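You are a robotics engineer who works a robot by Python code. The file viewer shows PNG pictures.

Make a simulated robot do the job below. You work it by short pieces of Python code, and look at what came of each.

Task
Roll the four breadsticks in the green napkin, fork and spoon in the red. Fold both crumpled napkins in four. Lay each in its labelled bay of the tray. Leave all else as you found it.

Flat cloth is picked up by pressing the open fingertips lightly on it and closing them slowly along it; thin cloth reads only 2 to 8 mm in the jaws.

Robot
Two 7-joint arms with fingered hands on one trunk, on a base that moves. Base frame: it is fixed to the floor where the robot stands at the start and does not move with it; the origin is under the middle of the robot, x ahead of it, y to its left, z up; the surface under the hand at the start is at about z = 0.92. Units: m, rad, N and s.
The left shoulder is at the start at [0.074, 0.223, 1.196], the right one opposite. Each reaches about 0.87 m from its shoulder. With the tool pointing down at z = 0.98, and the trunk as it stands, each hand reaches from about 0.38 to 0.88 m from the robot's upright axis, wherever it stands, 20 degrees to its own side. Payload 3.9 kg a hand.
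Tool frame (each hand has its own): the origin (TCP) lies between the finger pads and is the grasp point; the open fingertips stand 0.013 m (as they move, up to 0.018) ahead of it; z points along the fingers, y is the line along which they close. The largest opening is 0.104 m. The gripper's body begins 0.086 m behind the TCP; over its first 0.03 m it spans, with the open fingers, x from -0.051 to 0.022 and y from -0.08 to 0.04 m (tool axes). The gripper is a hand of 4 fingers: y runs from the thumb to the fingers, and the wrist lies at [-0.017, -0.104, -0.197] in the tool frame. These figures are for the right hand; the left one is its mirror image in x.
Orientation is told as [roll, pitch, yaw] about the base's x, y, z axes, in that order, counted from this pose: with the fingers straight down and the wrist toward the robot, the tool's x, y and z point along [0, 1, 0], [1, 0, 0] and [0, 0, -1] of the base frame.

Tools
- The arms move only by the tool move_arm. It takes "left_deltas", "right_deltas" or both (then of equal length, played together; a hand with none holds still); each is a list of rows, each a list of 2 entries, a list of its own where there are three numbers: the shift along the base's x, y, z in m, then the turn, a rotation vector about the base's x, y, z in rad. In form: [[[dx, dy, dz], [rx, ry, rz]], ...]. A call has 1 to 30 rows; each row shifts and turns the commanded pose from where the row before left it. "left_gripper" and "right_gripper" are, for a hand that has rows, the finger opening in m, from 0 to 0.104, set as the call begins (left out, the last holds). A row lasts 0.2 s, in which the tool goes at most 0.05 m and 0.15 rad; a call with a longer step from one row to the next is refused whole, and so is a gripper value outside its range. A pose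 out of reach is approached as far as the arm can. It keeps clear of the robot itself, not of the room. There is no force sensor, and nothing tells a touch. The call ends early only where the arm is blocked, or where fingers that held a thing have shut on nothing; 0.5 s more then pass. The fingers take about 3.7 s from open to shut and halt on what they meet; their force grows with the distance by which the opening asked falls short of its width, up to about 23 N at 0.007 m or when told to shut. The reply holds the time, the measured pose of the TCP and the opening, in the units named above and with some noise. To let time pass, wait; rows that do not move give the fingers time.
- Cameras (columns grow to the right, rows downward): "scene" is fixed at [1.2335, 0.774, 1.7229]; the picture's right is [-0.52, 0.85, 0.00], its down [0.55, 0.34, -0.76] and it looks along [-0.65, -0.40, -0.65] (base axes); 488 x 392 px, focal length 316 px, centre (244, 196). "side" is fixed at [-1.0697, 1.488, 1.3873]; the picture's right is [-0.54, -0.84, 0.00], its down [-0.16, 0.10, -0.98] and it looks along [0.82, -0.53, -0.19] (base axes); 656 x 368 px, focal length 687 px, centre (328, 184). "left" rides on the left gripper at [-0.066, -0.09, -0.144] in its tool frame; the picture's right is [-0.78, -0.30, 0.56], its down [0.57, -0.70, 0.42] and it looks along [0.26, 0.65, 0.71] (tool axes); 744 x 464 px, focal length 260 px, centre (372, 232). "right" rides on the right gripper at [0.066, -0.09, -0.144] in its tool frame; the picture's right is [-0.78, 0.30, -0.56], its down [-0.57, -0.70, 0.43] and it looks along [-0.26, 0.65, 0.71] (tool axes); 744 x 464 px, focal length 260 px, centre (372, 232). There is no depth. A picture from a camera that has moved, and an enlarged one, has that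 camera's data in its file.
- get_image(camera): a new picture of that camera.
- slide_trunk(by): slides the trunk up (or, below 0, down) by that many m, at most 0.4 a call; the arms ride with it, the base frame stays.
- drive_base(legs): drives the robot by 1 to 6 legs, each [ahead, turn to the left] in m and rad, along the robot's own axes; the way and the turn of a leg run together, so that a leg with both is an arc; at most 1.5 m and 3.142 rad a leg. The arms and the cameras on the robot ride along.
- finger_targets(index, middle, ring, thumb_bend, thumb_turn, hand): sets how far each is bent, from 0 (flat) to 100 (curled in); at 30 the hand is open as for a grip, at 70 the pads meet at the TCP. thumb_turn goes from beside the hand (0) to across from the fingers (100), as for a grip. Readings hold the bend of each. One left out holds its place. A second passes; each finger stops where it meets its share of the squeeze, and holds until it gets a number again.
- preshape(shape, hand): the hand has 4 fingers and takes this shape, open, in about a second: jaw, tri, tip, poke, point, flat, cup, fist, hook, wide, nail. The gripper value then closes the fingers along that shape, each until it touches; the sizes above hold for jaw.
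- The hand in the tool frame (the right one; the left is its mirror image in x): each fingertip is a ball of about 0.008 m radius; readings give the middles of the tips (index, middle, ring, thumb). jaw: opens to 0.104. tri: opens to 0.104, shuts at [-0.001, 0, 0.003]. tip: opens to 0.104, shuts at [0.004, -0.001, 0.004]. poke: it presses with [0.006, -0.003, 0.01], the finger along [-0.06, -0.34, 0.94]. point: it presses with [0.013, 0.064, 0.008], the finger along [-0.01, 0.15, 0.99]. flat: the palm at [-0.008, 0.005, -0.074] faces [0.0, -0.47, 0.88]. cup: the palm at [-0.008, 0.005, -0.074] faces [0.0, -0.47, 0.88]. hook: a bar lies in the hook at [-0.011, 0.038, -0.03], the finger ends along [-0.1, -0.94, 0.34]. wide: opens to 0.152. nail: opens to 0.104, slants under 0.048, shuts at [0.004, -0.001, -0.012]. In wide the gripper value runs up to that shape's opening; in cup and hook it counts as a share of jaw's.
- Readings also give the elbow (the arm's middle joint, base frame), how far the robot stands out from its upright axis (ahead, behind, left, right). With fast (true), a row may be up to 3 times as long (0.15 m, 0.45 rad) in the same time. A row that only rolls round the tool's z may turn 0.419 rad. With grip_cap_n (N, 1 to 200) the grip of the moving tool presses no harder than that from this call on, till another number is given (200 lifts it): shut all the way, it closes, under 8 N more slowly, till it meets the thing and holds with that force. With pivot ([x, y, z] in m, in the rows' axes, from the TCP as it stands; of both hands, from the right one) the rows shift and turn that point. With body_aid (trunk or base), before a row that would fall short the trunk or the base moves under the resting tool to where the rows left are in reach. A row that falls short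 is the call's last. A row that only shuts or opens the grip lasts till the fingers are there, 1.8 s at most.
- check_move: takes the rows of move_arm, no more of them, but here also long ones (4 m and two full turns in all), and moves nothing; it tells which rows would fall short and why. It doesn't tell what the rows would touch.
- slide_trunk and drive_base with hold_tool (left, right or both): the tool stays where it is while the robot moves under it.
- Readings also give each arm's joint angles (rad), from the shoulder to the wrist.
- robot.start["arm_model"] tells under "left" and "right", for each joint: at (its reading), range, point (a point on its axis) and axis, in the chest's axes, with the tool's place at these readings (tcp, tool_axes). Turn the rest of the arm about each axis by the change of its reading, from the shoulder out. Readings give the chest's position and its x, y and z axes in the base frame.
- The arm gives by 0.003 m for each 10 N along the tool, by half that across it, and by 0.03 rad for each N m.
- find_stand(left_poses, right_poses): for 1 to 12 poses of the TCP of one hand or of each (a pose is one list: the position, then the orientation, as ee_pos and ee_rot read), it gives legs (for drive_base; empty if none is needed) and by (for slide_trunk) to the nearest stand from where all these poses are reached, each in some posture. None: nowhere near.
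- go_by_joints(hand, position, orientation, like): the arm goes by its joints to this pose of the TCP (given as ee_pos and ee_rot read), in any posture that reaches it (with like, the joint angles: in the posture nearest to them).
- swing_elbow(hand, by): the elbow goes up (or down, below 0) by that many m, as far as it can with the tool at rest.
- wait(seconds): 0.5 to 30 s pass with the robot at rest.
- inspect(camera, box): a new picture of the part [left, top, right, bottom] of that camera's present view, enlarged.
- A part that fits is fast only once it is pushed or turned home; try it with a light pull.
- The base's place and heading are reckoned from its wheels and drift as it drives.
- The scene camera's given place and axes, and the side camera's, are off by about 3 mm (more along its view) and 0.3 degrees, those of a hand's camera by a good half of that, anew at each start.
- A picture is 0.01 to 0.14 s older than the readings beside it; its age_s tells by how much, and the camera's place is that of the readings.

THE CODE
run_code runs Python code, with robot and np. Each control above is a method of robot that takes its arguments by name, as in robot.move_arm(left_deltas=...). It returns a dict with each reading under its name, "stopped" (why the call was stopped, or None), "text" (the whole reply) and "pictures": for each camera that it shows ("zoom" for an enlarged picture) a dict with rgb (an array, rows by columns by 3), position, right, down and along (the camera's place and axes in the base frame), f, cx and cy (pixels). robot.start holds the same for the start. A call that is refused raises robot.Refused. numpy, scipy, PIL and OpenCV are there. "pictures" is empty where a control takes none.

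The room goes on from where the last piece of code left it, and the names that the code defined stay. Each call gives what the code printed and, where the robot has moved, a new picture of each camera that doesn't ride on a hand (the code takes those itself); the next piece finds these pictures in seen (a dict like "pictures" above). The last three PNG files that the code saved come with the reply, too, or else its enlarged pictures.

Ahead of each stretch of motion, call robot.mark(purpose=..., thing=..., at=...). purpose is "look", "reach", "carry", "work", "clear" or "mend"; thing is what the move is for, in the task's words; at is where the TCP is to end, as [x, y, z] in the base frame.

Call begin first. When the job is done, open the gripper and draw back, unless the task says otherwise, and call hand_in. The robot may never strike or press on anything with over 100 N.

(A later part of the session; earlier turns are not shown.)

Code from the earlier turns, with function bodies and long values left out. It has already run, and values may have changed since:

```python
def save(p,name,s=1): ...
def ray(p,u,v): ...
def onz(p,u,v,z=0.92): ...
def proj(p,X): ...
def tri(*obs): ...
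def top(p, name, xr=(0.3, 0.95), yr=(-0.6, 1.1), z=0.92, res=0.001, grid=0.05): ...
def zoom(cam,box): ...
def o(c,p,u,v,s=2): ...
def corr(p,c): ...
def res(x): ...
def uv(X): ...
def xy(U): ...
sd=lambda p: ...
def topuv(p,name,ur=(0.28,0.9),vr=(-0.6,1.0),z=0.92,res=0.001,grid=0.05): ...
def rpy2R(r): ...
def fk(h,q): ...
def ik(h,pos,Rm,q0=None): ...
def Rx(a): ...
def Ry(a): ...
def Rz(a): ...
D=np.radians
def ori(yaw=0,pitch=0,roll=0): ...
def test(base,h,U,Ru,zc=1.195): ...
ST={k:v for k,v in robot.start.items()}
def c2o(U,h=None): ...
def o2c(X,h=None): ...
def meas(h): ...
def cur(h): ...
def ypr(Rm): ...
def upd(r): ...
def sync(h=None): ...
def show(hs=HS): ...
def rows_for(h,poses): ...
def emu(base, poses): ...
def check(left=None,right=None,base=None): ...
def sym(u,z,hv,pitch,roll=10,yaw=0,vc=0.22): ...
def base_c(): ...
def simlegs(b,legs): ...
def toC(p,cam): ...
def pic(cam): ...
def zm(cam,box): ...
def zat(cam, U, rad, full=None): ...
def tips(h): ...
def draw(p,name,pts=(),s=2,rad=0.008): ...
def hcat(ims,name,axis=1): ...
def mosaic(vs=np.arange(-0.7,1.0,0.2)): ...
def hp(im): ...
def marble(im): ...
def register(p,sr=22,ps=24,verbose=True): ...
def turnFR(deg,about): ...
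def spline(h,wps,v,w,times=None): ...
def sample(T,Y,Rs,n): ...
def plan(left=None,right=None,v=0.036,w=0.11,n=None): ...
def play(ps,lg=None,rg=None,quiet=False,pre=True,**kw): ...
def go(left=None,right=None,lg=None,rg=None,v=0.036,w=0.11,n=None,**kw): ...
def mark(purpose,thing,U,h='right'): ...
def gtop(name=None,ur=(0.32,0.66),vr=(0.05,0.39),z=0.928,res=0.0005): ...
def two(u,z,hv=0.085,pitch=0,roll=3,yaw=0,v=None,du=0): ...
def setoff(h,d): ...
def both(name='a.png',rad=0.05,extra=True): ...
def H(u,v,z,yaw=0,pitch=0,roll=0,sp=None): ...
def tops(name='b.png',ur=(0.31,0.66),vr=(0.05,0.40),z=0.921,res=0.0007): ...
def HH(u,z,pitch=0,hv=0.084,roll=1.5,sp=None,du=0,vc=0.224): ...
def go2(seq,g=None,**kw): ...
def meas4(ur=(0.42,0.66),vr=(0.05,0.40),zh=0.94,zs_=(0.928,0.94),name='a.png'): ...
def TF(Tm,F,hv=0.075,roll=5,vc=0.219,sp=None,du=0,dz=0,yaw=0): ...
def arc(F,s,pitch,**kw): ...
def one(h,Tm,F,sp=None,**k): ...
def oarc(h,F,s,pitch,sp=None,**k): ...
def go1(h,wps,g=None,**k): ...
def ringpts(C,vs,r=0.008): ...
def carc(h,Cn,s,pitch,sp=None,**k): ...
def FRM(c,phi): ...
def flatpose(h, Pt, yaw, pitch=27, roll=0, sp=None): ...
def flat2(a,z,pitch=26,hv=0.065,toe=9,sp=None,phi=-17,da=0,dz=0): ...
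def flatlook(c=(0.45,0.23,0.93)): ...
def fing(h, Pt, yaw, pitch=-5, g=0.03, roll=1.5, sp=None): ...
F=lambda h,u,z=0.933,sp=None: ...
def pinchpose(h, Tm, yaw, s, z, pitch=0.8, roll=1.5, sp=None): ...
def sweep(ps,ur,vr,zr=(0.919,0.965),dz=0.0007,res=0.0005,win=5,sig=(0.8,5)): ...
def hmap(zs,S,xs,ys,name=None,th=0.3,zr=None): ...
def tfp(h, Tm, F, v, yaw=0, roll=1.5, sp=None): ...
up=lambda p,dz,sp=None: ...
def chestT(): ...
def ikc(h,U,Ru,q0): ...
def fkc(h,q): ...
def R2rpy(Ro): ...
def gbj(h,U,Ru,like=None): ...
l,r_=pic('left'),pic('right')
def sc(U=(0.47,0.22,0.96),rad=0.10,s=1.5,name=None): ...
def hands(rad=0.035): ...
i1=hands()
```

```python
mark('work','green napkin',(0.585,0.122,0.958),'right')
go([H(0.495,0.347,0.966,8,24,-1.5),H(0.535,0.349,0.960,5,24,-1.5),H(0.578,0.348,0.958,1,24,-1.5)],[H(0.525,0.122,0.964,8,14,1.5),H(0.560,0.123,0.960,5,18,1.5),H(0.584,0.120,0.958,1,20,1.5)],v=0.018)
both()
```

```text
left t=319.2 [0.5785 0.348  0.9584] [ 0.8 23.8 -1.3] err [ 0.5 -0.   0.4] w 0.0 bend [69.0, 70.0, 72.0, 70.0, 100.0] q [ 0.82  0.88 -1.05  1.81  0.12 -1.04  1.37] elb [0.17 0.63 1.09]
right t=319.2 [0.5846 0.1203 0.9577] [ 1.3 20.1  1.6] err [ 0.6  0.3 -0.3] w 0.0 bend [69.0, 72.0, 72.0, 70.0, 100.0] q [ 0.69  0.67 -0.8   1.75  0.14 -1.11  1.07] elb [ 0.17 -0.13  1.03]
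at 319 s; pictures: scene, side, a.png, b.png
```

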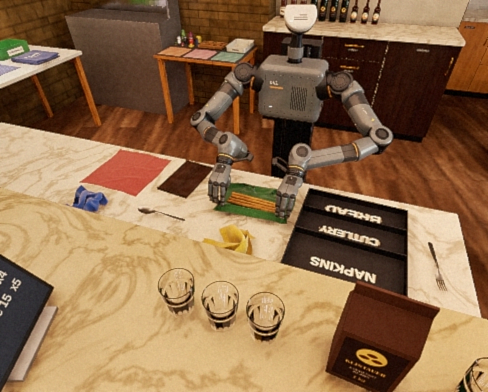

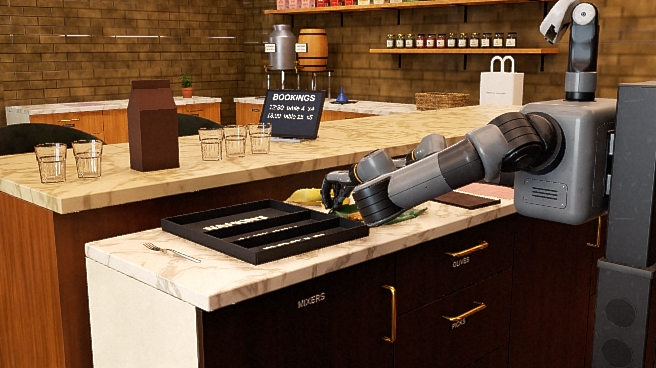

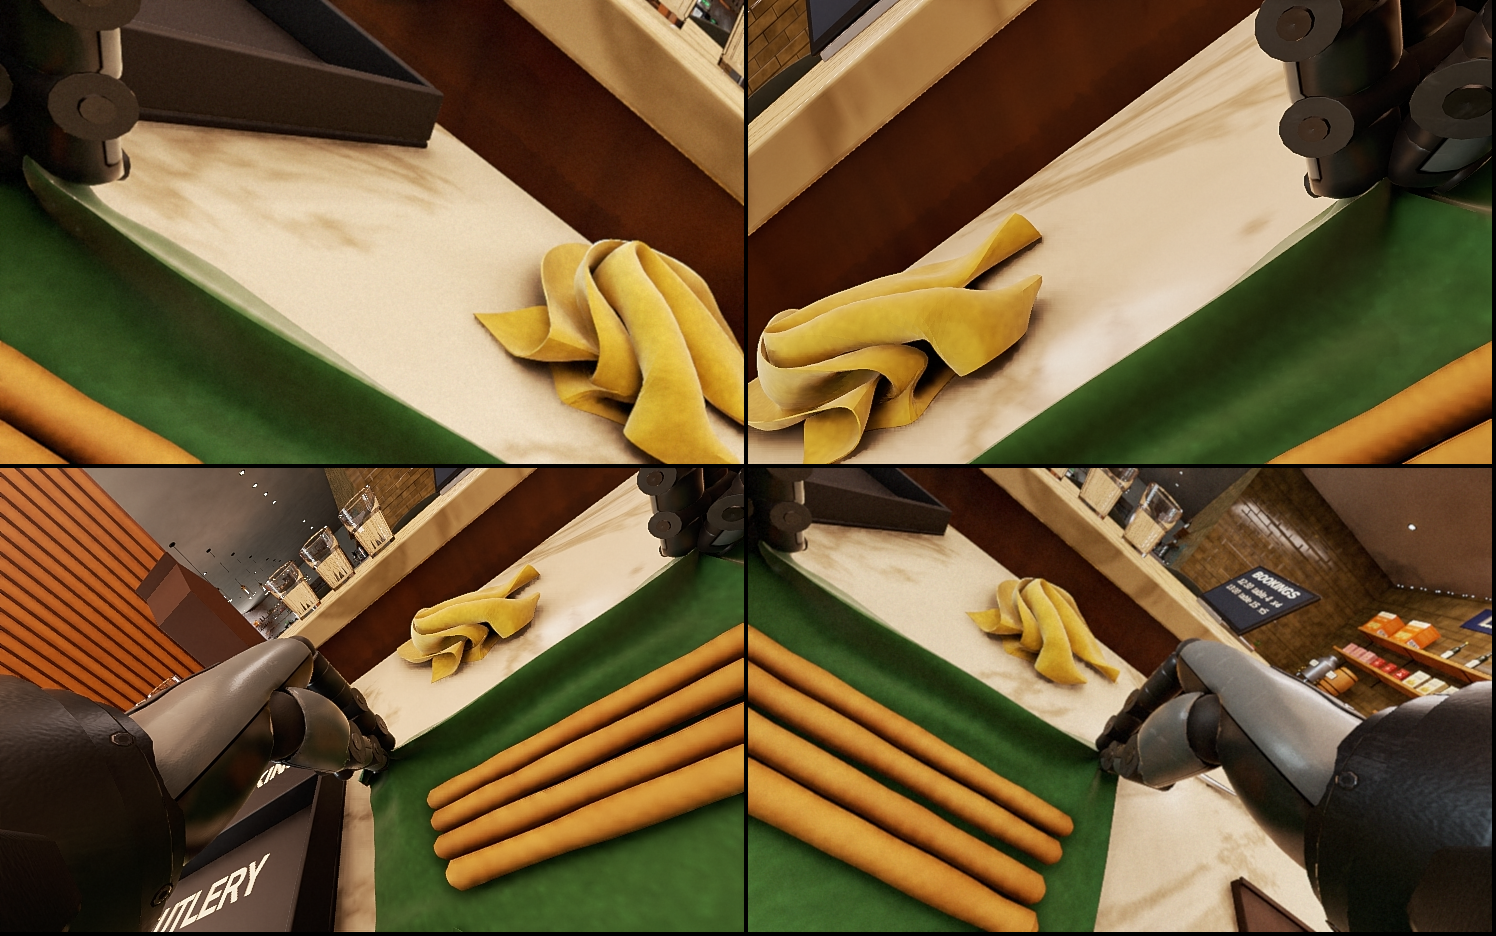

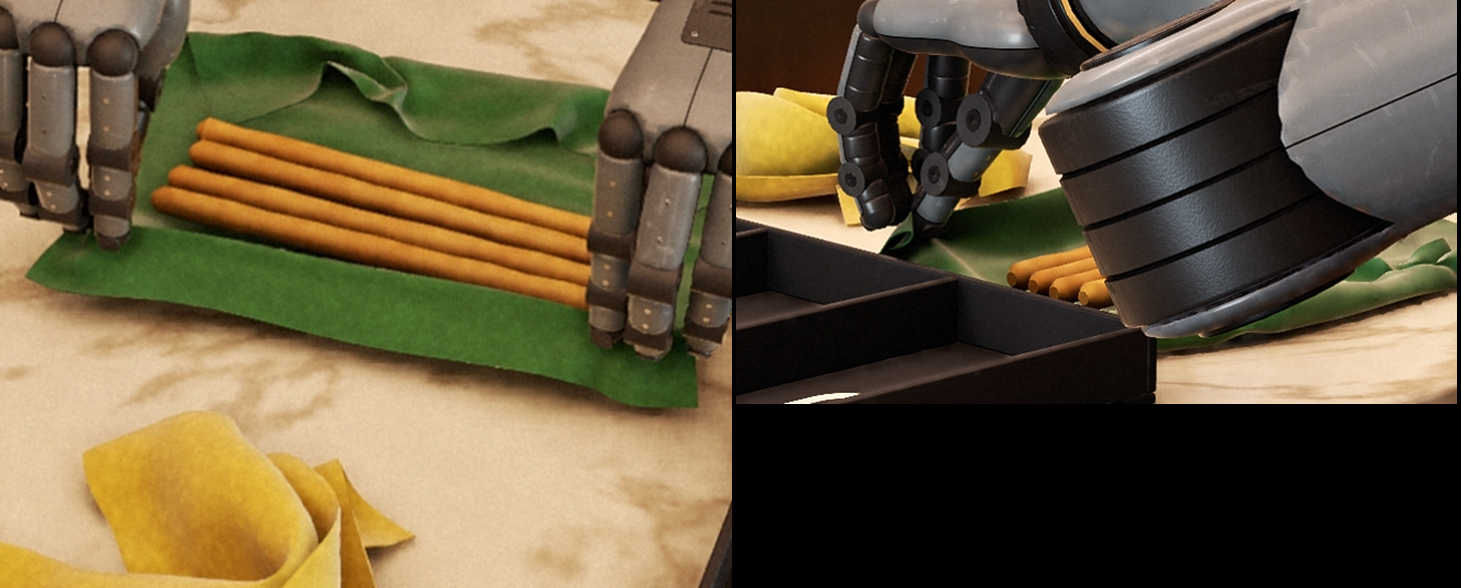

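```python
go([H(0.580,0.348,0.9395,0,22,-1.5)],[H(0.586,0.120,0.9395,0,20,1.5)],n=3)
mark('clear','green napkin',(0.595,0.14,0.985),'right')
go2([(H(0.578,0.348,0.944,0,20,-1.5),H(0.584,0.120,0.944,0,18,1.5))],g=0.016,n=2,quiet=True)
check([H(0.578,0.345,0.968,-10,10,-1.5),H(0.59,0.335,0.985,-50,0,-1.5),H(0.596,0.328,0.98,-90,0,-1.5)],[H(0.584,0.123,0.968,10,10,1.5),H(0.595,0.135,0.985,50,0,1.5),H(0.60,0.142,0.98,90,0,1.5)])
go2([(H(0.578,0.346,0.968,-6,10,-1.5),H(0.584,0.122,0.968,6,10,1.5)),(H(0.59,0.335,0.985,-50,0,-1.5),H(0.595,0.135,0.985,50,0,1.5)),(H(0.596,0.328,0.98,-90,0,-1.5),H(0.60,0.142,0.98,90,0,1.5))],g=0.045,v=0.025,w=0.14)
both()
meas4(ur=(0.44,0.66),vr=(0.07,0.39),zh=0.922,zs_=(0.922,0.93),name='c.png')
x=register(pic('left'));x=register(pic('right'))
```

```text
left t=320.4 [0.5802 0.3477 0.9395] [-0.2 22.2 -1.3] err [ 0.2 -0.3 -0. ] w 0.0 bend [69.0, 70.0, 72.0, 70.0, 100.0] q [ 0.82  0.88 -1.08  1.78  0.13 -1.    1.37] elb [0.17 0.63 1.08]
right t=320.4 [0.5859 0.1206 0.9396] [-0.2 20.1  1.5] err [-0.1  0.6  0.1] w 0.0 bend [69.0, 72.0, 72.0, 70.0, 100.0] q [ 0.68  0.64 -0.82  1.72  0.09 -1.1   1.1 ] elb [ 0.17 -0.12  1.03]
every row is in reach
left fingertips at the last pose, as now bent (base frame): [[0.508, 0.437, 0.979], [0.526, 0.442, 0.978], [0.546, 0.447, 0.981], [0.507, 0.473, 0.98]]
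right fingertips at the last pose, as now bent (base frame): [[0.544, 0.292, 0.981], [0.562, 0.295, 0.98], [0.582, 0.298, 0.983], [0.559, 0.259, 0.981]]
left t=324.6 [0.5959 0.3275 0.9793] [-90.3   0.4  -1.6] err [-0.1 -0.5 -0.7] w 0.0454 bend [53.0, 53.0, 53.0, 51.0, 100.0] q [ 1.38  0.47 -0.86  0.62  1.8  -1.48 -1.21] elb [0.27 0.48 1.19]
right t=324.6 [0.5996 0.1424 0.9801] [89.8  0.1  1.6] err [-0.4  0.4  0.1] w 0.0446 bend [52.0, 53.0, 53.0, 53.0, 100.0] q [ 1.36  0.38 -0.66  0.6   1.59 -1.51 -1.17] elb [ 0.27 -0.    1.18]
n 290 span [ 0.36 -0.75] [0.73 0.37] median shift mm [-12.9  18.1] cam mm [ 2.6 -1.7 -2.8] rot deg [ 0.06  0.24 -0.86] rms 0.24
n 4 span [0.51 0.05] [0.72 0.92] median shift mm [  5.5 -18.6] cam mm [  9.8 -12.4  -5.6] rot deg [ 0.02  0.   -0.39] rms 1.0
at 325 s; pictures: scene, side, a.png, b.png, c.png
```

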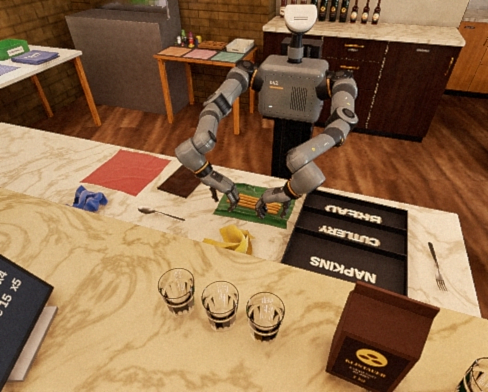

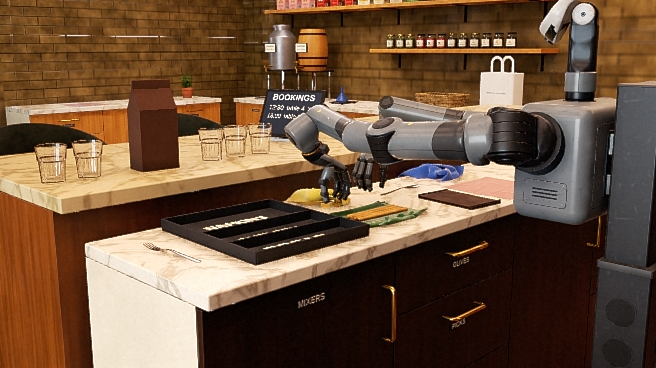

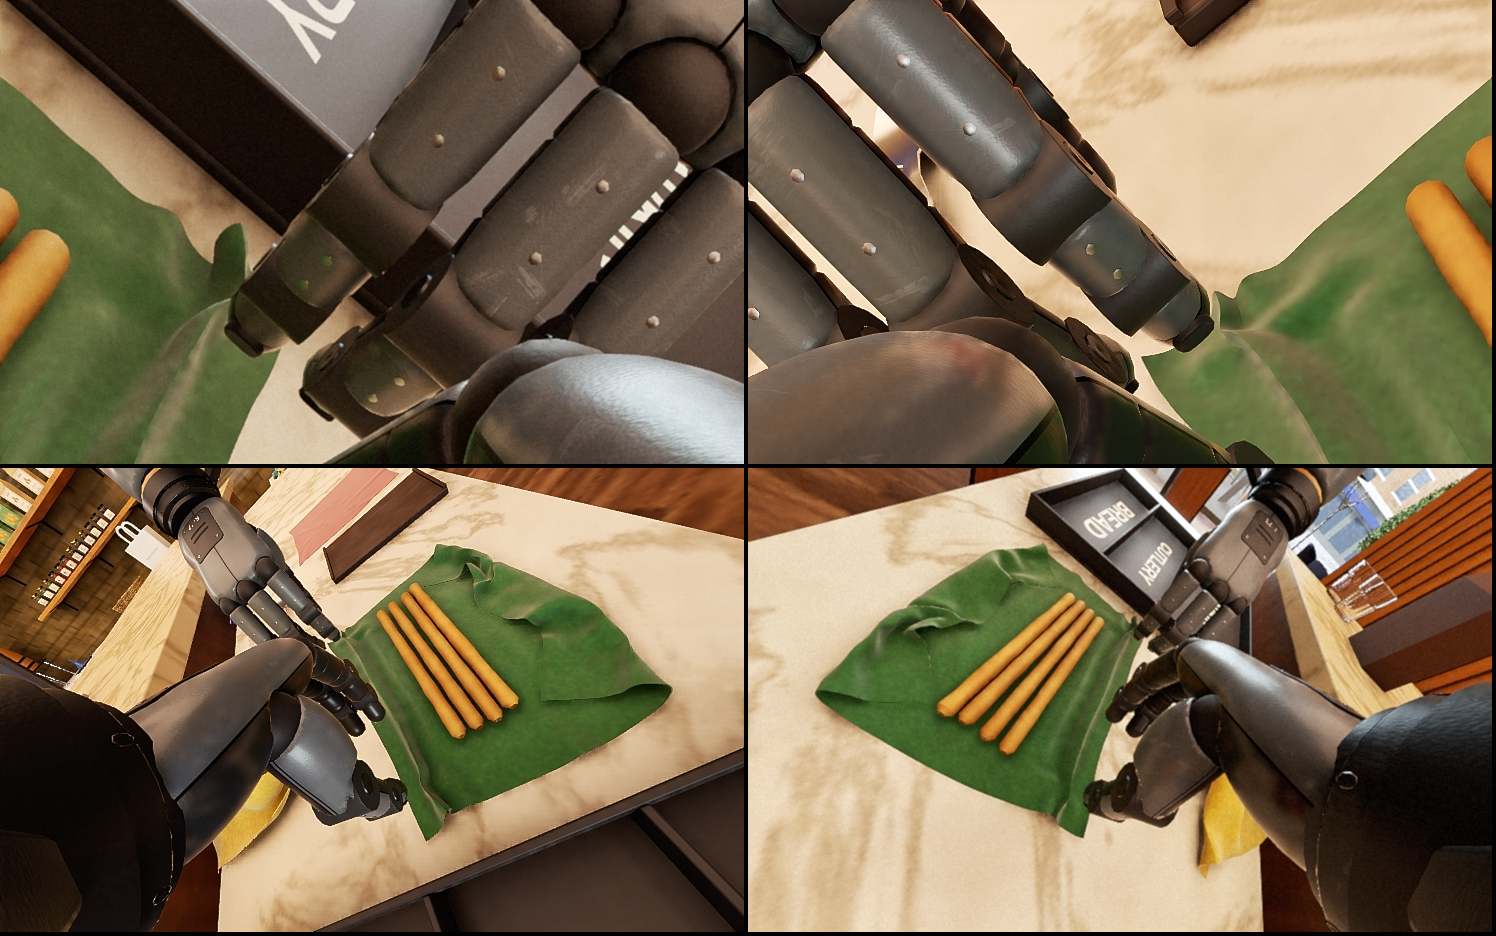

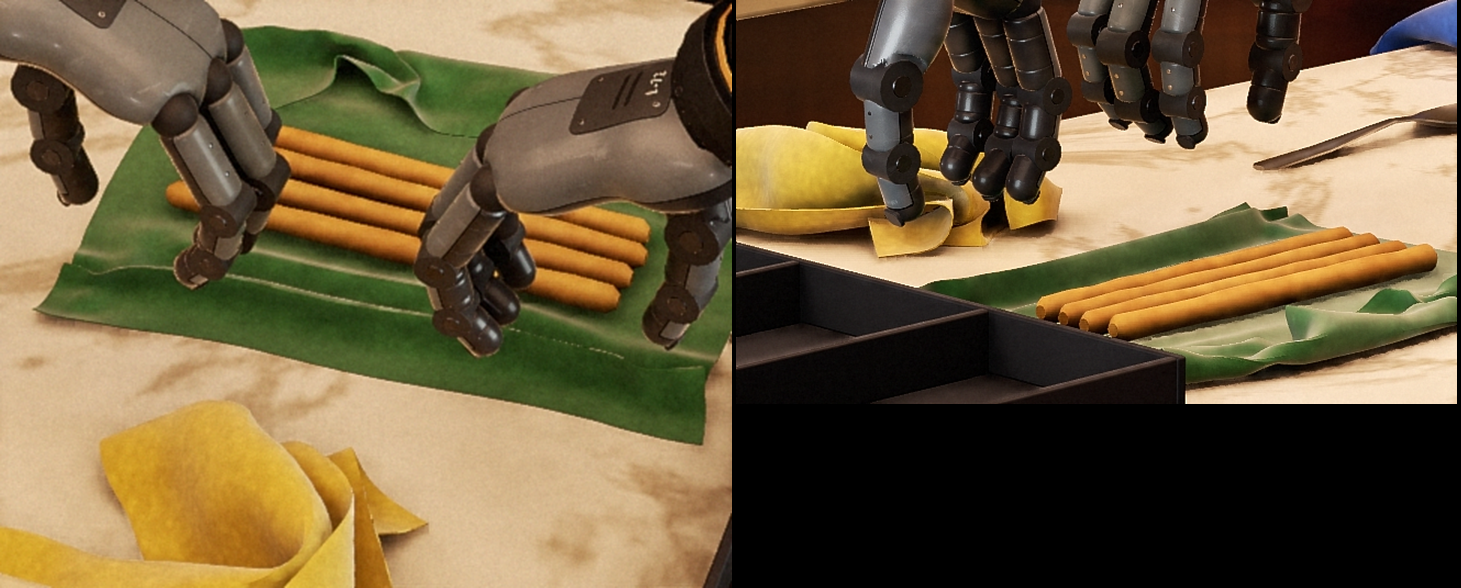

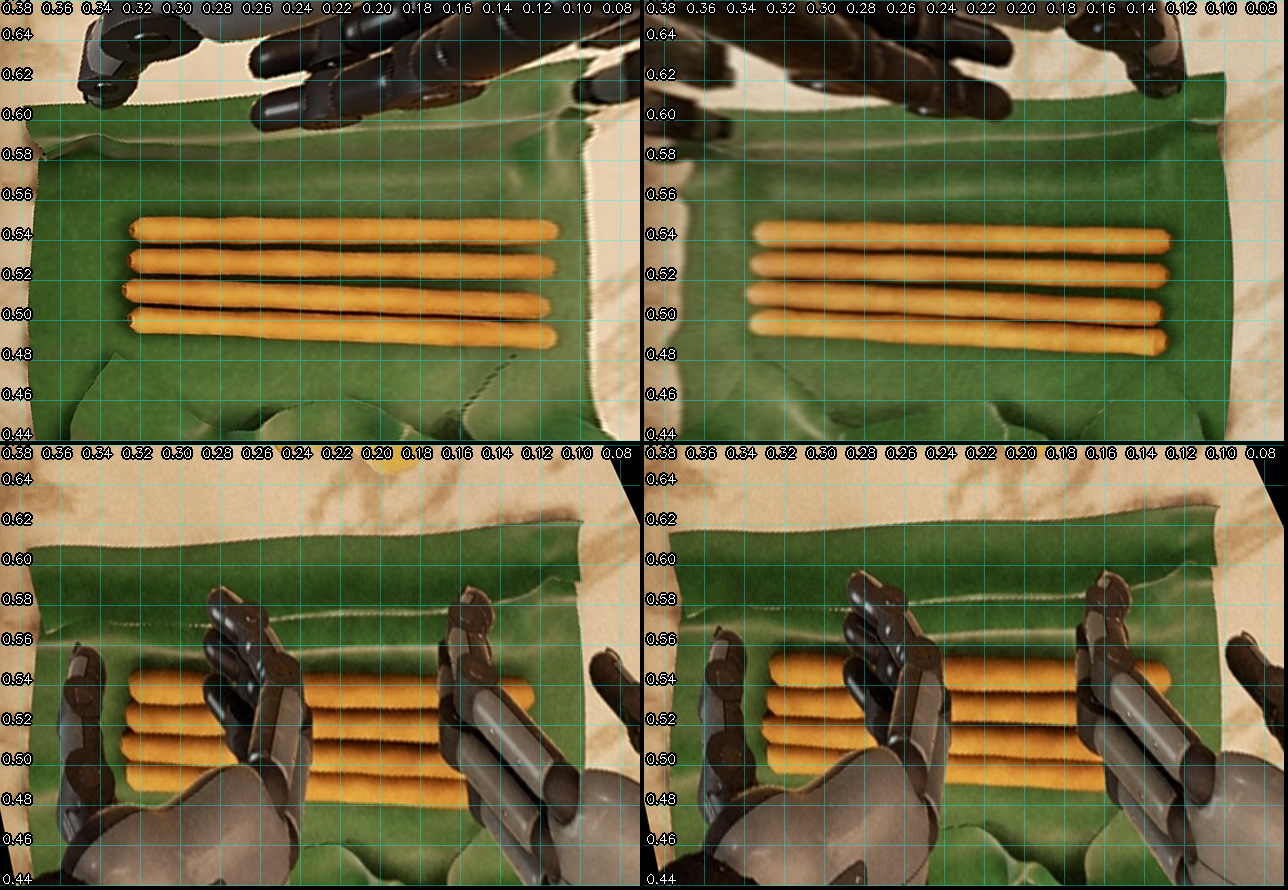

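```python
def lat(h,Fm,yaw,s,z,pitch=0.8,roll=0,sp=None):
    # finger line at Fm (u,v), thumb s behind it along yaw
    d=np.array([np.cos(D(yaw)),np.sin(D(yaw))]); return pinchpose(h,np.array(Fm)-d*s,yaw,s,z,pitch,roll,sp)
FL=(0.597,0.306); FRr=(0.603,0.166)
mark('reach','green napkin',(0.606,0.139,0.932),'right')
go2([(lat('left',FL,-92,0.056,0.955),lat('right',FRr,97,0.056,0.955)),(lat('left',FL,-92,0.056,0.9335,sp=0.3),lat('right',FRr,97,0.056,0.9335,sp=0.3))],g=0.0395,v=0.022)
print(np.round(tips('left'),4));print(np.round(tips('right'),4))
hcat([hands(0.045),hcat([sc((0.6,0.33,0.93),0.04,1.4),sc((0.6,0.14,0.93),0.04,1.4)],None)],'a.png',0);
```

```text
NOT MOVED: right hand would fall short: row 1, 2 (row 1: the arm is stretched; short by 0.007 m and 0.052 rad; no clear posture reaches the last pose from here; it does with the base 0.1 m ahead and 0.0 to the left; it does with the tool turned by [0.175, -0.489, 0.0] rad about the base axes; with body_aid the robot looks for a place from which the rows are in reach)
left fingertips at the last pose, as now bent (base frame): [[0.509, 0.43, 0.933], [0.529, 0.434, 0.932], [0.55, 0.438, 0.936], [0.507, 0.493, 0.933]]
right fingertips at the last pose, as now bent (base frame): [[0.543, 0.299, 0.934], [0.563, 0.307, 0.934], [0.582, 0.315, 0.938], [0.573, 0.244, 0.934]]
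Traceback (most recent call last):
  File "code129", line 6, in <module>
    go2([(lat('left',FL,-92,0.056,0.955),lat('right',FRr,97,0.056,0.955)),(lat('left',FL,-92,0.056,0.9335,sp=0.3),lat('right',FRr,97,0.056,0.9335,sp=0.3))],g=0.0395,v=0.022)
    ~~~^^^^^^^^^^^^^^^^^^^^^^^^^^^^^^^^^^^^^^^^^^^^^^^^^^^^^^^^^^^^^^^^^^^^^^^^^^^^^^^^^^^^^^^^^^^^^^^^^^^^^^^^^^^^^^^^^^^^^^^^^^^^^^^^^^^^^^^^^^^^^^^^^^^^^^^^^^^^^^^^^^^^^^
  File "code39", line 2, in go2
    try: return go([s[0] for s in seq],[s[1] for s in seq],lg=g,rg=g,**kw)
                ~~^^^^^^^^^^^^^^^^^^^^^^^^^^^^^^^^^^^^^^^^^^^^^^^^^^^^^^^^
  File "code13", line 48, in go
    return play(plan(left,right,v,w,n),lg,rg,**kw)
  File "code13", line 34, in play
    print('NOT MOVED:',c['text']); raise RuntimeError('reach')
                                   ^^^^^^^^^^^^^^^^^^^^^^^^^^^
RuntimeError: reach
at 325 s; pictures: scene, side
```

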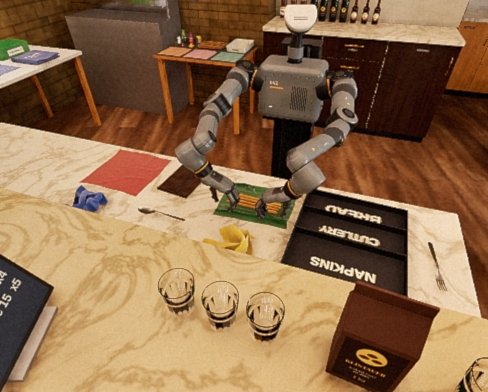

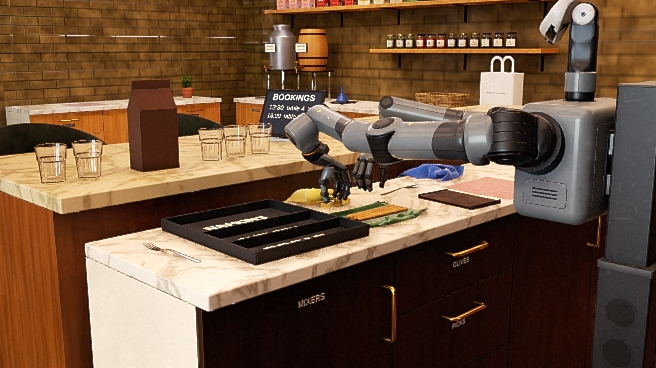

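```python
print({k:v for k,v in ST.items() if 'stands' in k or 'ahead' in k})
for yaw,roll in [(88,-4),(88,-7),(84,-5),(92,-8)]:
    R_=lat('right',(0.608,0.166),yaw,0.056,0.931,0.8,roll); L_=lat('left',(0.600,0.306),-yaw,0.056,0.931,0.8,roll)
    r=robot.check_move(left_deltas=rows_for('left',[L_]),right_deltas=rows_for('right',[R_])); print(yaw,roll,r['text'][:150])
    print(np.round(ikc('right',R_[0],R_[1],ST['right_joint angles'])[0],2),np.round(ikc('left',L_[0],L_[1],ST['left_joint angles'])[0],2))
```

```text
{'stands out': [0.77, 0.24, 0.33, 0.31]}
88 -4 every row is in reach
left fingertips at the last pose, as now bent (base frame): [[0.512, 0.43, 0.93], [0.532, 0.436, 0.93], [0.552, 0.441, 0.936], [
[ 1.17  0.45 -0.66  0.84  1.53 -1.36 -1.15] [ 1.2   0.58 -0.88  0.92  1.75 -1.27 -1.14]
88 -7 every row is in reach
left fingertips at the last pose, as now bent (base frame): [[0.512, 0.43, 0.929], [0.532, 0.436, 0.931], [0.552, 0.441, 0.937],
[ 1.12  0.49 -0.66  0.95  1.5  -1.32 -1.13] [ 1.17  0.62 -0.87  1.03  1.72 -1.22 -1.12]
84 -5 every row is in reach
left fingertips at the last pose, as now bent (base frame): [[0.512, 0.43, 0.929], [0.532, 0.436, 0.93], [0.552, 0.443, 0.936], 
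[ 1.1   0.5  -0.66  0.98  1.49 -1.31 -1.03] [ 1.16  0.63 -0.88  1.05  1.71 -1.2  -1.03]
92 -8 every row is in reach
left fingertips at the last pose, as now bent (base frame): [[0.512, 0.431, 0.929], [0.532, 0.435, 0.931], [0.552, 0.439, 0.938]
[ 1.15  0.47 -0.66  0.89  1.53 -1.34 -1.23] [ 1.18  0.6  -0.87  0.97  1.74 -1.26 -1.22]
at 325 s; pictures: scene, side
```

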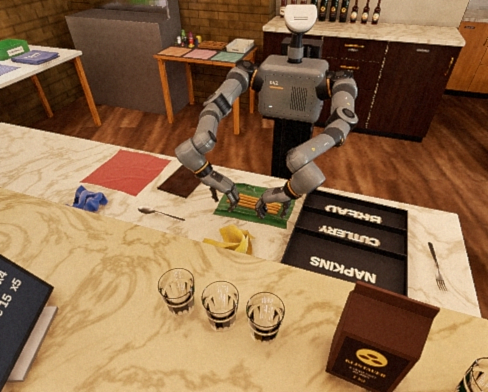

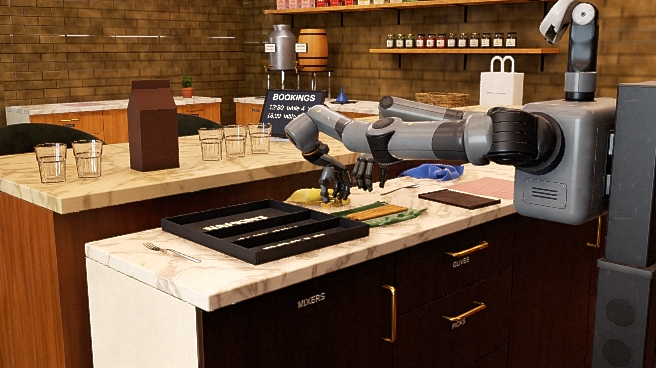

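```python
FL=(0.600,0.306); FRr=(0.609,0.166)
P=lambda s,zl,zr,sp=None,pl=1.2,pr=1.2:(lat('left',FL,-89,s,zl,pl,-4,sp),lat('right',FRr,90,s,zr,pr,-4,sp))
go2([P(0.056,0.955,0.955),P(0.056,0.9335,0.9335,0.3)],g=0.0395,v=0.022)
print(np.round(tips('left'),4));print(np.round(tips('right'),4))
hcat([hands(0.045),hcat([sc((0.6,0.33,0.93),0.04,1.4),sc((0.6,0.14,0.93),0.04,1.4)],None)],'a.png',0);
```

```text
left t=326.1 [0.5987 0.3307 0.9382] [-89.3   0.9   4.3] err [-0.8 -3.3  4.7] w 0.039 bend [55.0, 55.0, 55.0, 55.0, 100.0] q [ 1.25  0.56 -0.9   0.86  1.79 -1.29 -1.19] elb [0.26 0.52 1.16]
right t=326.1 [0.6092 0.1378 0.9332] [89.8  1.2 -4. ] err [ 0.2 -0.2 -0.3] w 0.0393 bend [54.0, 55.0, 55.0, 54.0, 100.0] q [ 1.24  0.4  -0.66  0.69  1.55 -1.38 -1.24] elb [ 0.27 -0.02  1.14]
[[0.5903 0.3022 0.9336]
 [0.6101 0.3036 0.9347]
 [0.632  0.3033 0.9408]
 [0.5985 0.3577 0.9349]]
[[0.6004 0.1658 0.9297]
 [0.6202 0.1653 0.9309]
 [0.6411 0.1651 0.9359]
 [0.6096 0.1092 0.9297]]
at 326 s; pictures: scene, side, a.png
```

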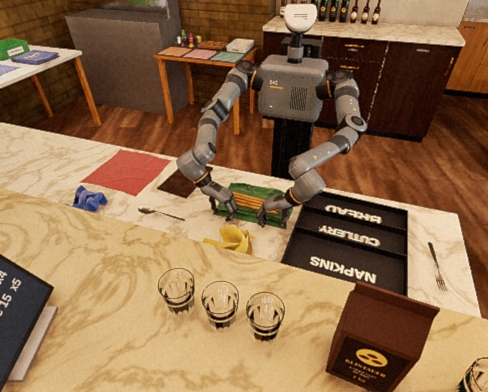

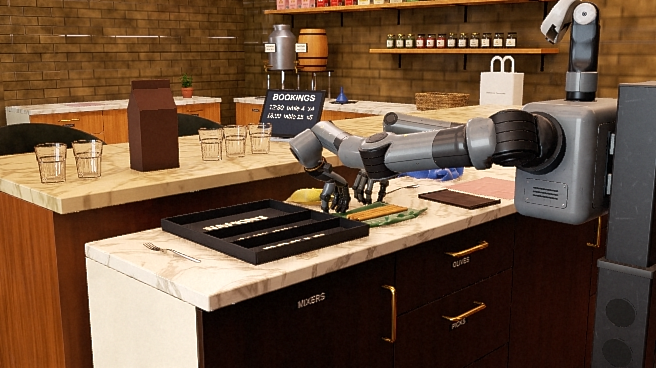

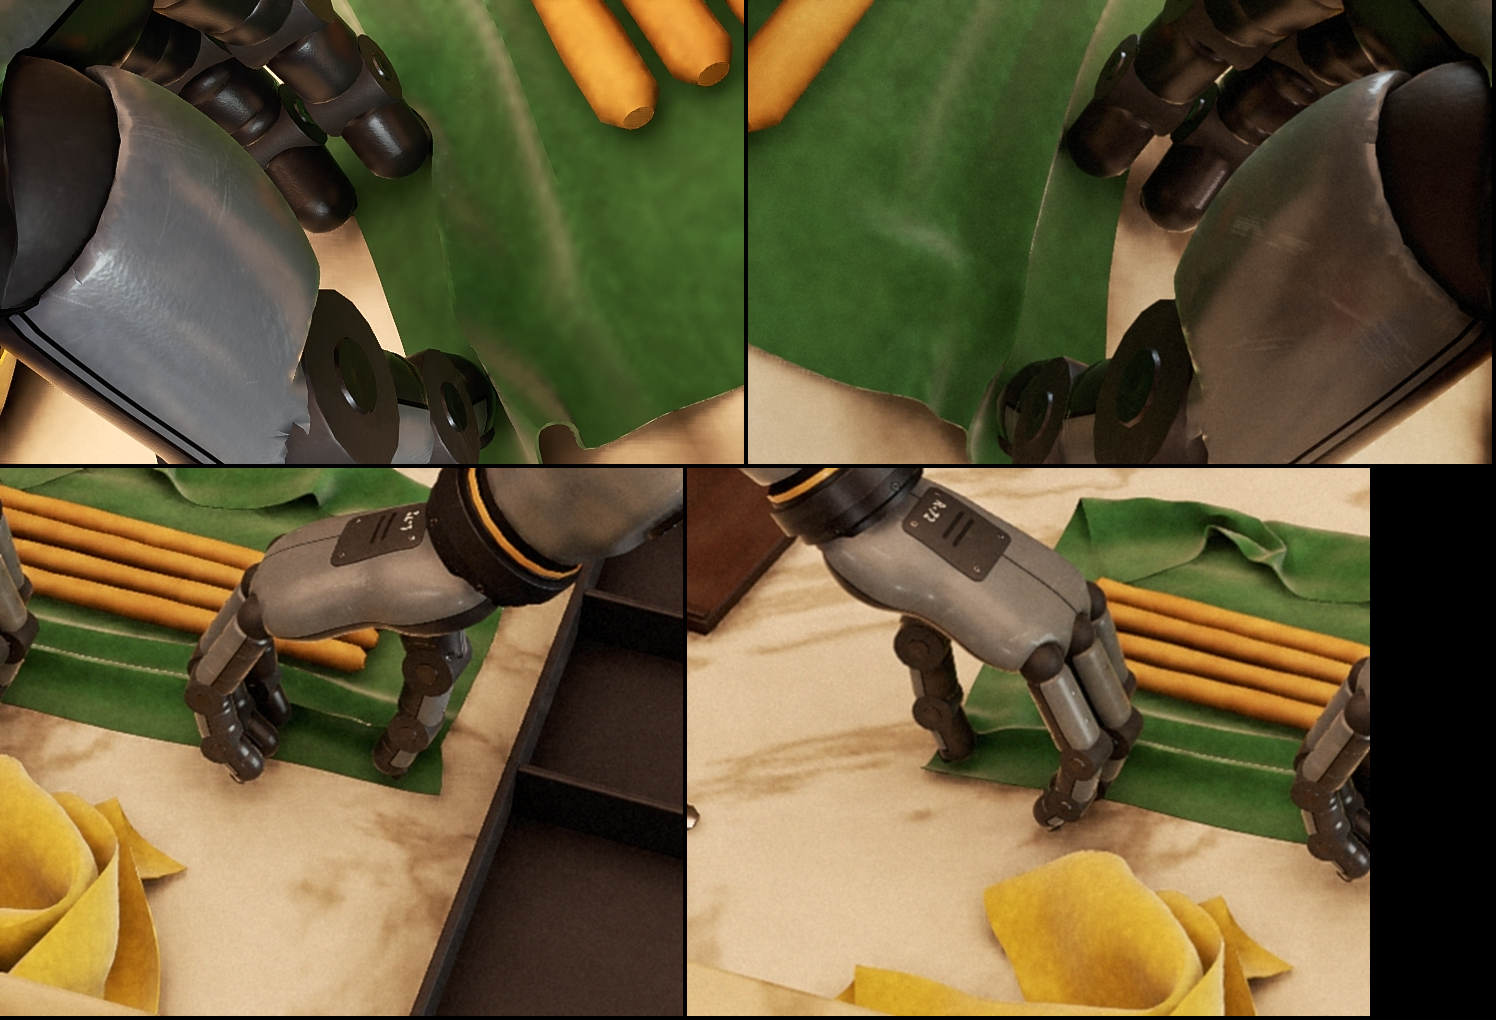

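```python
setoff('left',(0,0,-0.0045))
go2([P(0.056,0.931,0.9295)],n=2)
if meas('right')[0][2]-0.9295<0.0015:
    zr=0.9270; go2([P(0.056,0.931,zr)],n=2)
else: zr=0.9295
go2([P(0.031,0.931,zr)],g=0.0145,n=4)
print(np.round(tips('left'),4));print(np.round(tips('right'),4))
hcat([hands(0.045),hcat([sc((0.6,0.33,0.93),0.04,1.4),sc((0.6,0.14,0.93),0.04,1.4)],None)],'a.png',0);
```

```text
left t=327.0 [0.5983 0.3344 0.9334] [-89.1   0.9   4.3] err [-1.2  0.4  2.4] w 0.0391 bend [57.0, 56.0, 58.0, 55.0, 100.0] q [ 1.24  0.57 -0.9   0.86  1.79 -1.29 -1.19] elb [0.26 0.52 1.16]
right t=327.0 [0.6091 0.1389 0.9327] [89.8  1.  -4.2] err [0.1 0.9 3.2] w 0.0397 bend [55.0, 55.0, 55.0, 54.0, 100.0] q [ 1.24  0.4  -0.66  0.69  1.55 -1.38 -1.24] elb [ 0.27 -0.02  1.14]
left t=328.4 [0.5993 0.3211 0.9322] [-89.1   1.2   4.1] err [-0.4 -0.4  1.2] w 0.0118 bend [70.0, 70.0, 69.0, 67.0, 100.0] q [ 1.25  0.54 -0.9   0.84  1.78 -1.29 -1.18] elb [0.26 0.52 1.15]
right t=328.4 [0.6097 0.1508 0.9305] [89.7  1.2 -4. ] err [0.7 0.3 1. ] w 0.0152 bend [70.0, 70.0, 67.0, 66.0, 100.0] q [ 1.25  0.37 -0.66  0.67  1.54 -1.37 -1.23] elb [ 0.27 -0.01  1.15]
[[0.5916 0.3111 0.9306]
 [0.6108 0.3125 0.9308]
 [0.6294 0.3125 0.9347]
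 [0.5986 0.3251 0.9334]]
[[0.6023 0.1613 0.9282]
 [0.6208 0.1617 0.9299]
 [0.6392 0.1626 0.9328]
 [0.6082 0.1478 0.9328]]
at 329 s; pictures: scene, side, a.png
```

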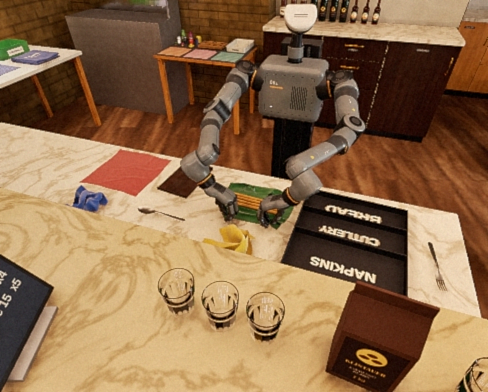

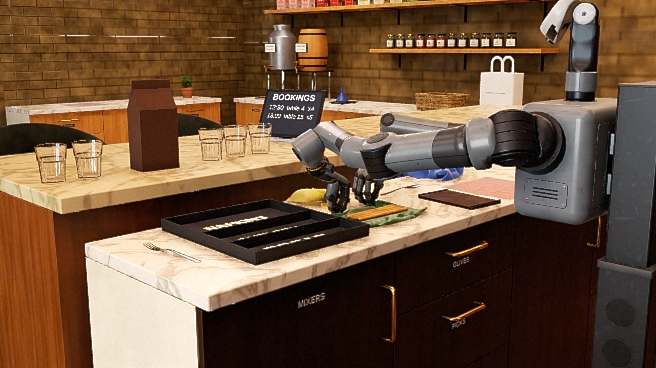

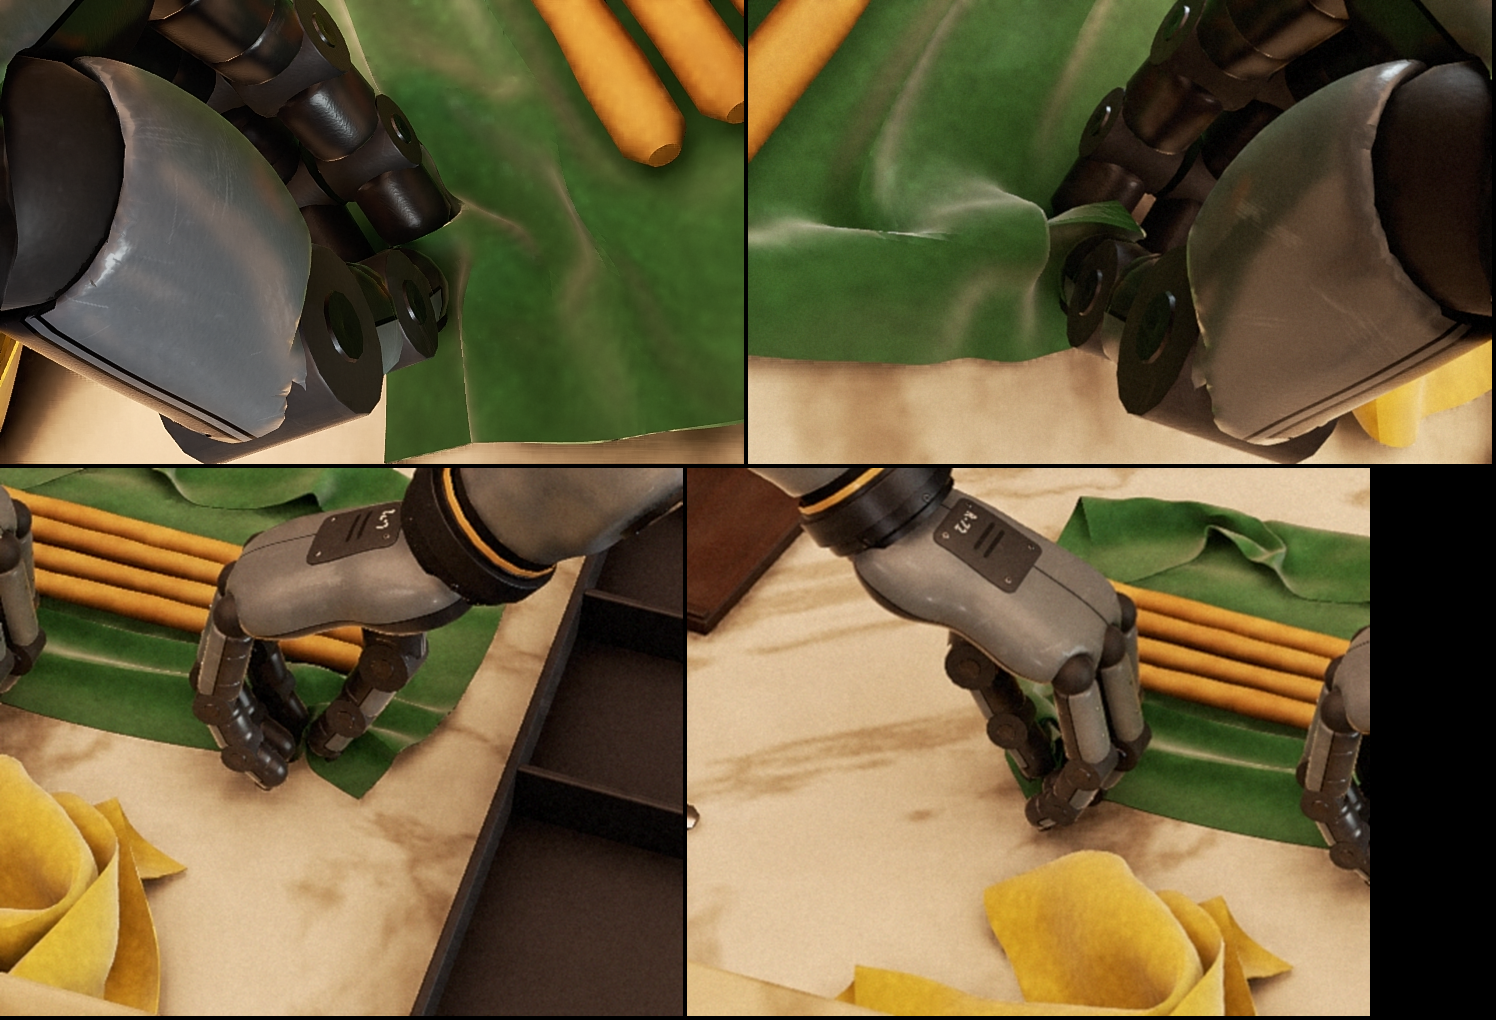

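```python
go2([(H(0.5995,0.319,0.932,-89,1.2,4),H(0.609,0.153,0.931,90,1.2,-4))],g=0.0,n=3,grip_cap_n=20)
mark('work','green napkin',(0.598,0.152,0.957),'right')
go2([(H(0.589,0.320,0.957,-89,1.2,7),H(0.598,0.152,0.957,90,1.2,-7))],v=0.012)
hcat([hands(0.05),hcat([sc((0.58,0.235,0.95),0.1,1.5),draw(zat('side',(0.57,0.28,0.95),0.05),None,[],1.1)],None)],'a.png',0);
```

```text
left t=330.3 [0.5991 0.3196 0.9334] [-89.1   1.1   4.1] err [-0.4  0.6  1.4] w 0.0015 bend [70.0, 71.0, 71.0, 70.0, 100.0] q [ 1.25  0.54 -0.9   0.85  1.78 -1.29 -1.18] elb [0.26 0.52 1.15]
right t=330.3 [0.6096 0.1535 0.9316] [89.8  1.2 -4. ] err [0.6 0.5 0.6] w 0.0055 bend [70.0, 71.0, 71.0, 69.0, 100.0] q [ 1.25  0.37 -0.66  0.68  1.54 -1.37 -1.23] elb [ 0.27 -0.01  1.14]
left t=332.2 [0.5888 0.3199 0.9569] [-89.3   1.3   6.8] err [-0.2 -0.1 -0.1] w 0.0009 bend [70.0, 71.0, 71.0, 70.0, 100.0] q [ 1.21  0.66 -0.89  1.09  1.76 -1.25 -1.08] elb [0.25 0.55 1.15]
right t=332.2 [0.5976 0.1524 0.9572] [90.   1.4 -6.8] err [-0.4  0.4  0.2] w 0.0049 bend [70.0, 71.0, 71.0, 71.0, 100.0] q [ 1.16  0.51 -0.68  1.    1.55 -1.34 -1.08] elb [ 0.26 -0.05  1.13]
at 333 s; pictures: scene, side, a.png
```

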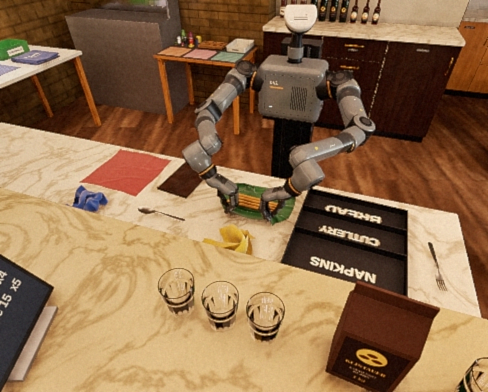

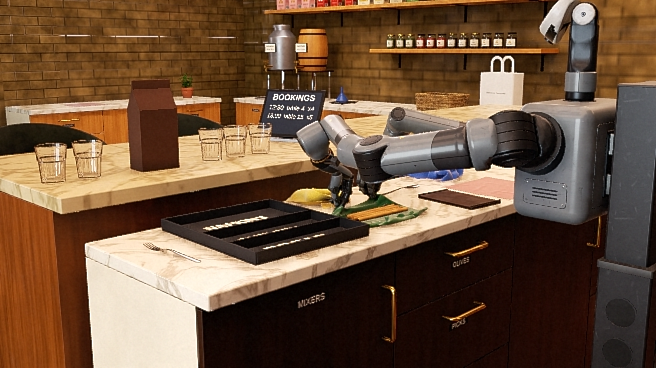

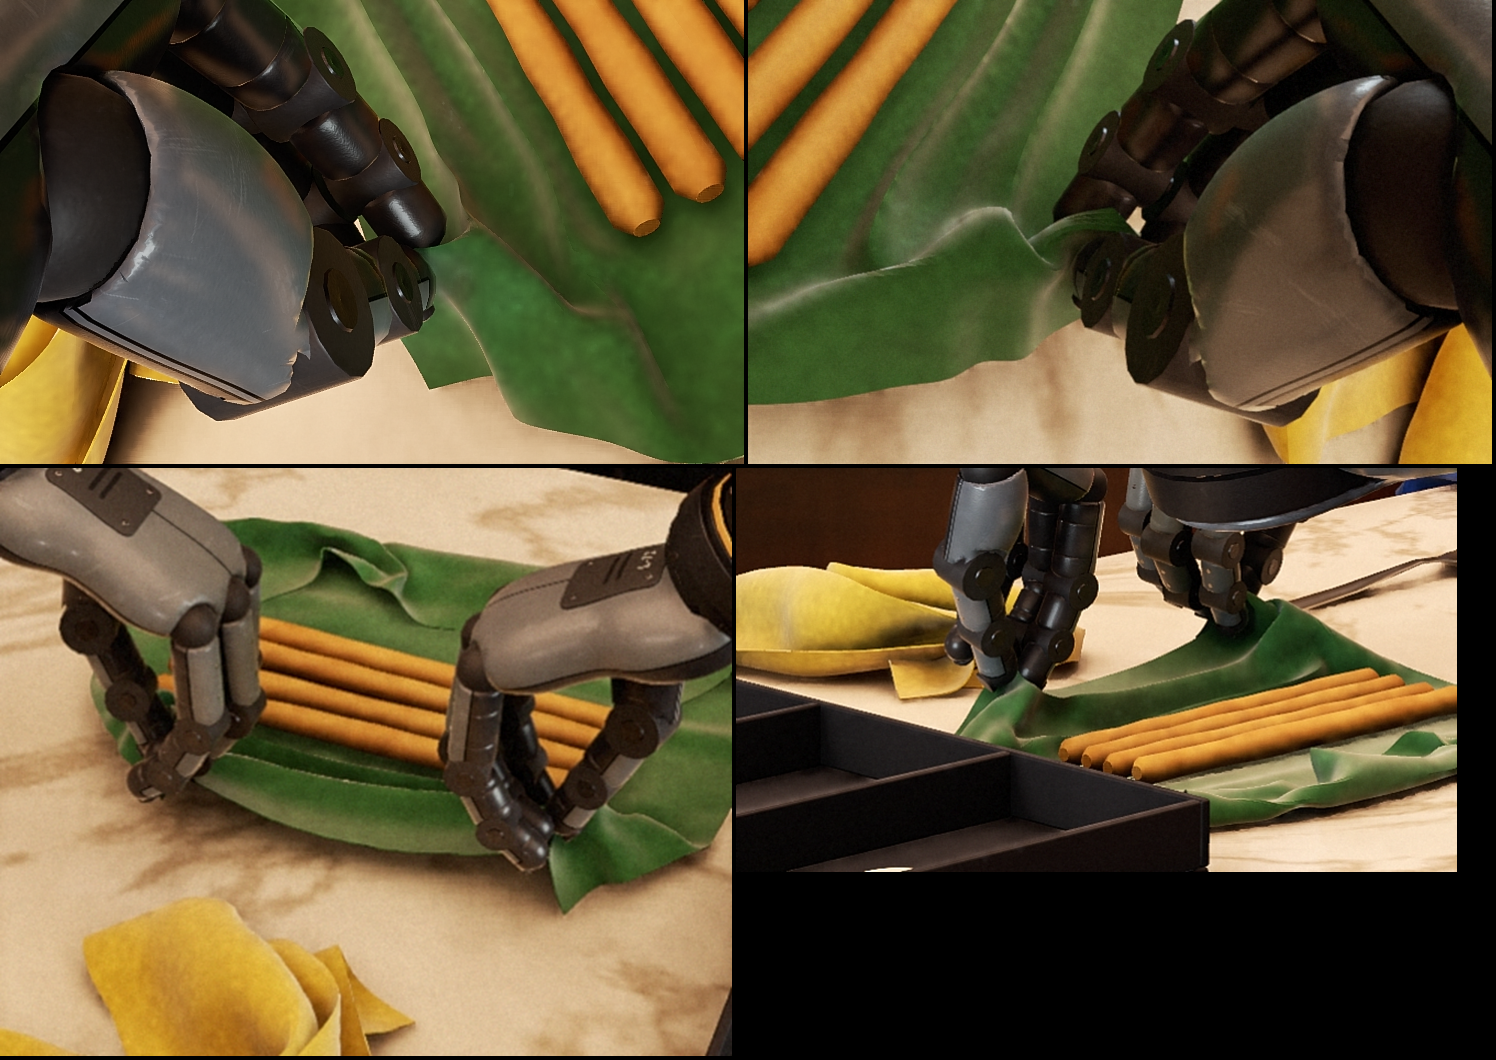

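```python
mark('work','green napkin',(0.53,0.143,0.992),'right')
Q=lambda u,z,ro,hv,du=0.003,sp=None:(H(u-du,0.235+hv,z,-90,1,ro,sp),H(u+du,0.235-hv,z,90,1,-ro,sp))
go2([Q(0.572,0.983,20,0.090),Q(0.532,0.993,34,0.092,0.0)],v=0.016)
hcat([hands(0.06),hcat([sc((0.53,0.235,0.96),0.1,1.5),draw(zat('side',(0.53,0.28,0.96),0.06),None,[],1.1)],None)],'a.png',0);
```

```text
left t=334.3 [0.532  0.3267 0.9921] [-89.9   1.2  34. ] err [ 0.  -0.3 -0.9] w 0.0009 bend [70.0, 71.0, 71.0, 70.0, 100.0] q [ 0.93  1.08 -0.89  1.92  1.37 -0.78 -0.8 ] elb [0.17 0.67 1.15]
right t=334.3 [0.5321 0.1438 0.9938] [ 90.1   1.2 -34. ] err [0.1 0.8 0.8] w 0.0032 bend [69.0, 71.0, 71.0, 71.0, 100.0] q [ 0.76  0.86 -0.64  1.91  1.19 -1.   -0.83] elb [ 0.17 -0.17  1.08]
at 335 s; pictures: scene, side, a.png
```

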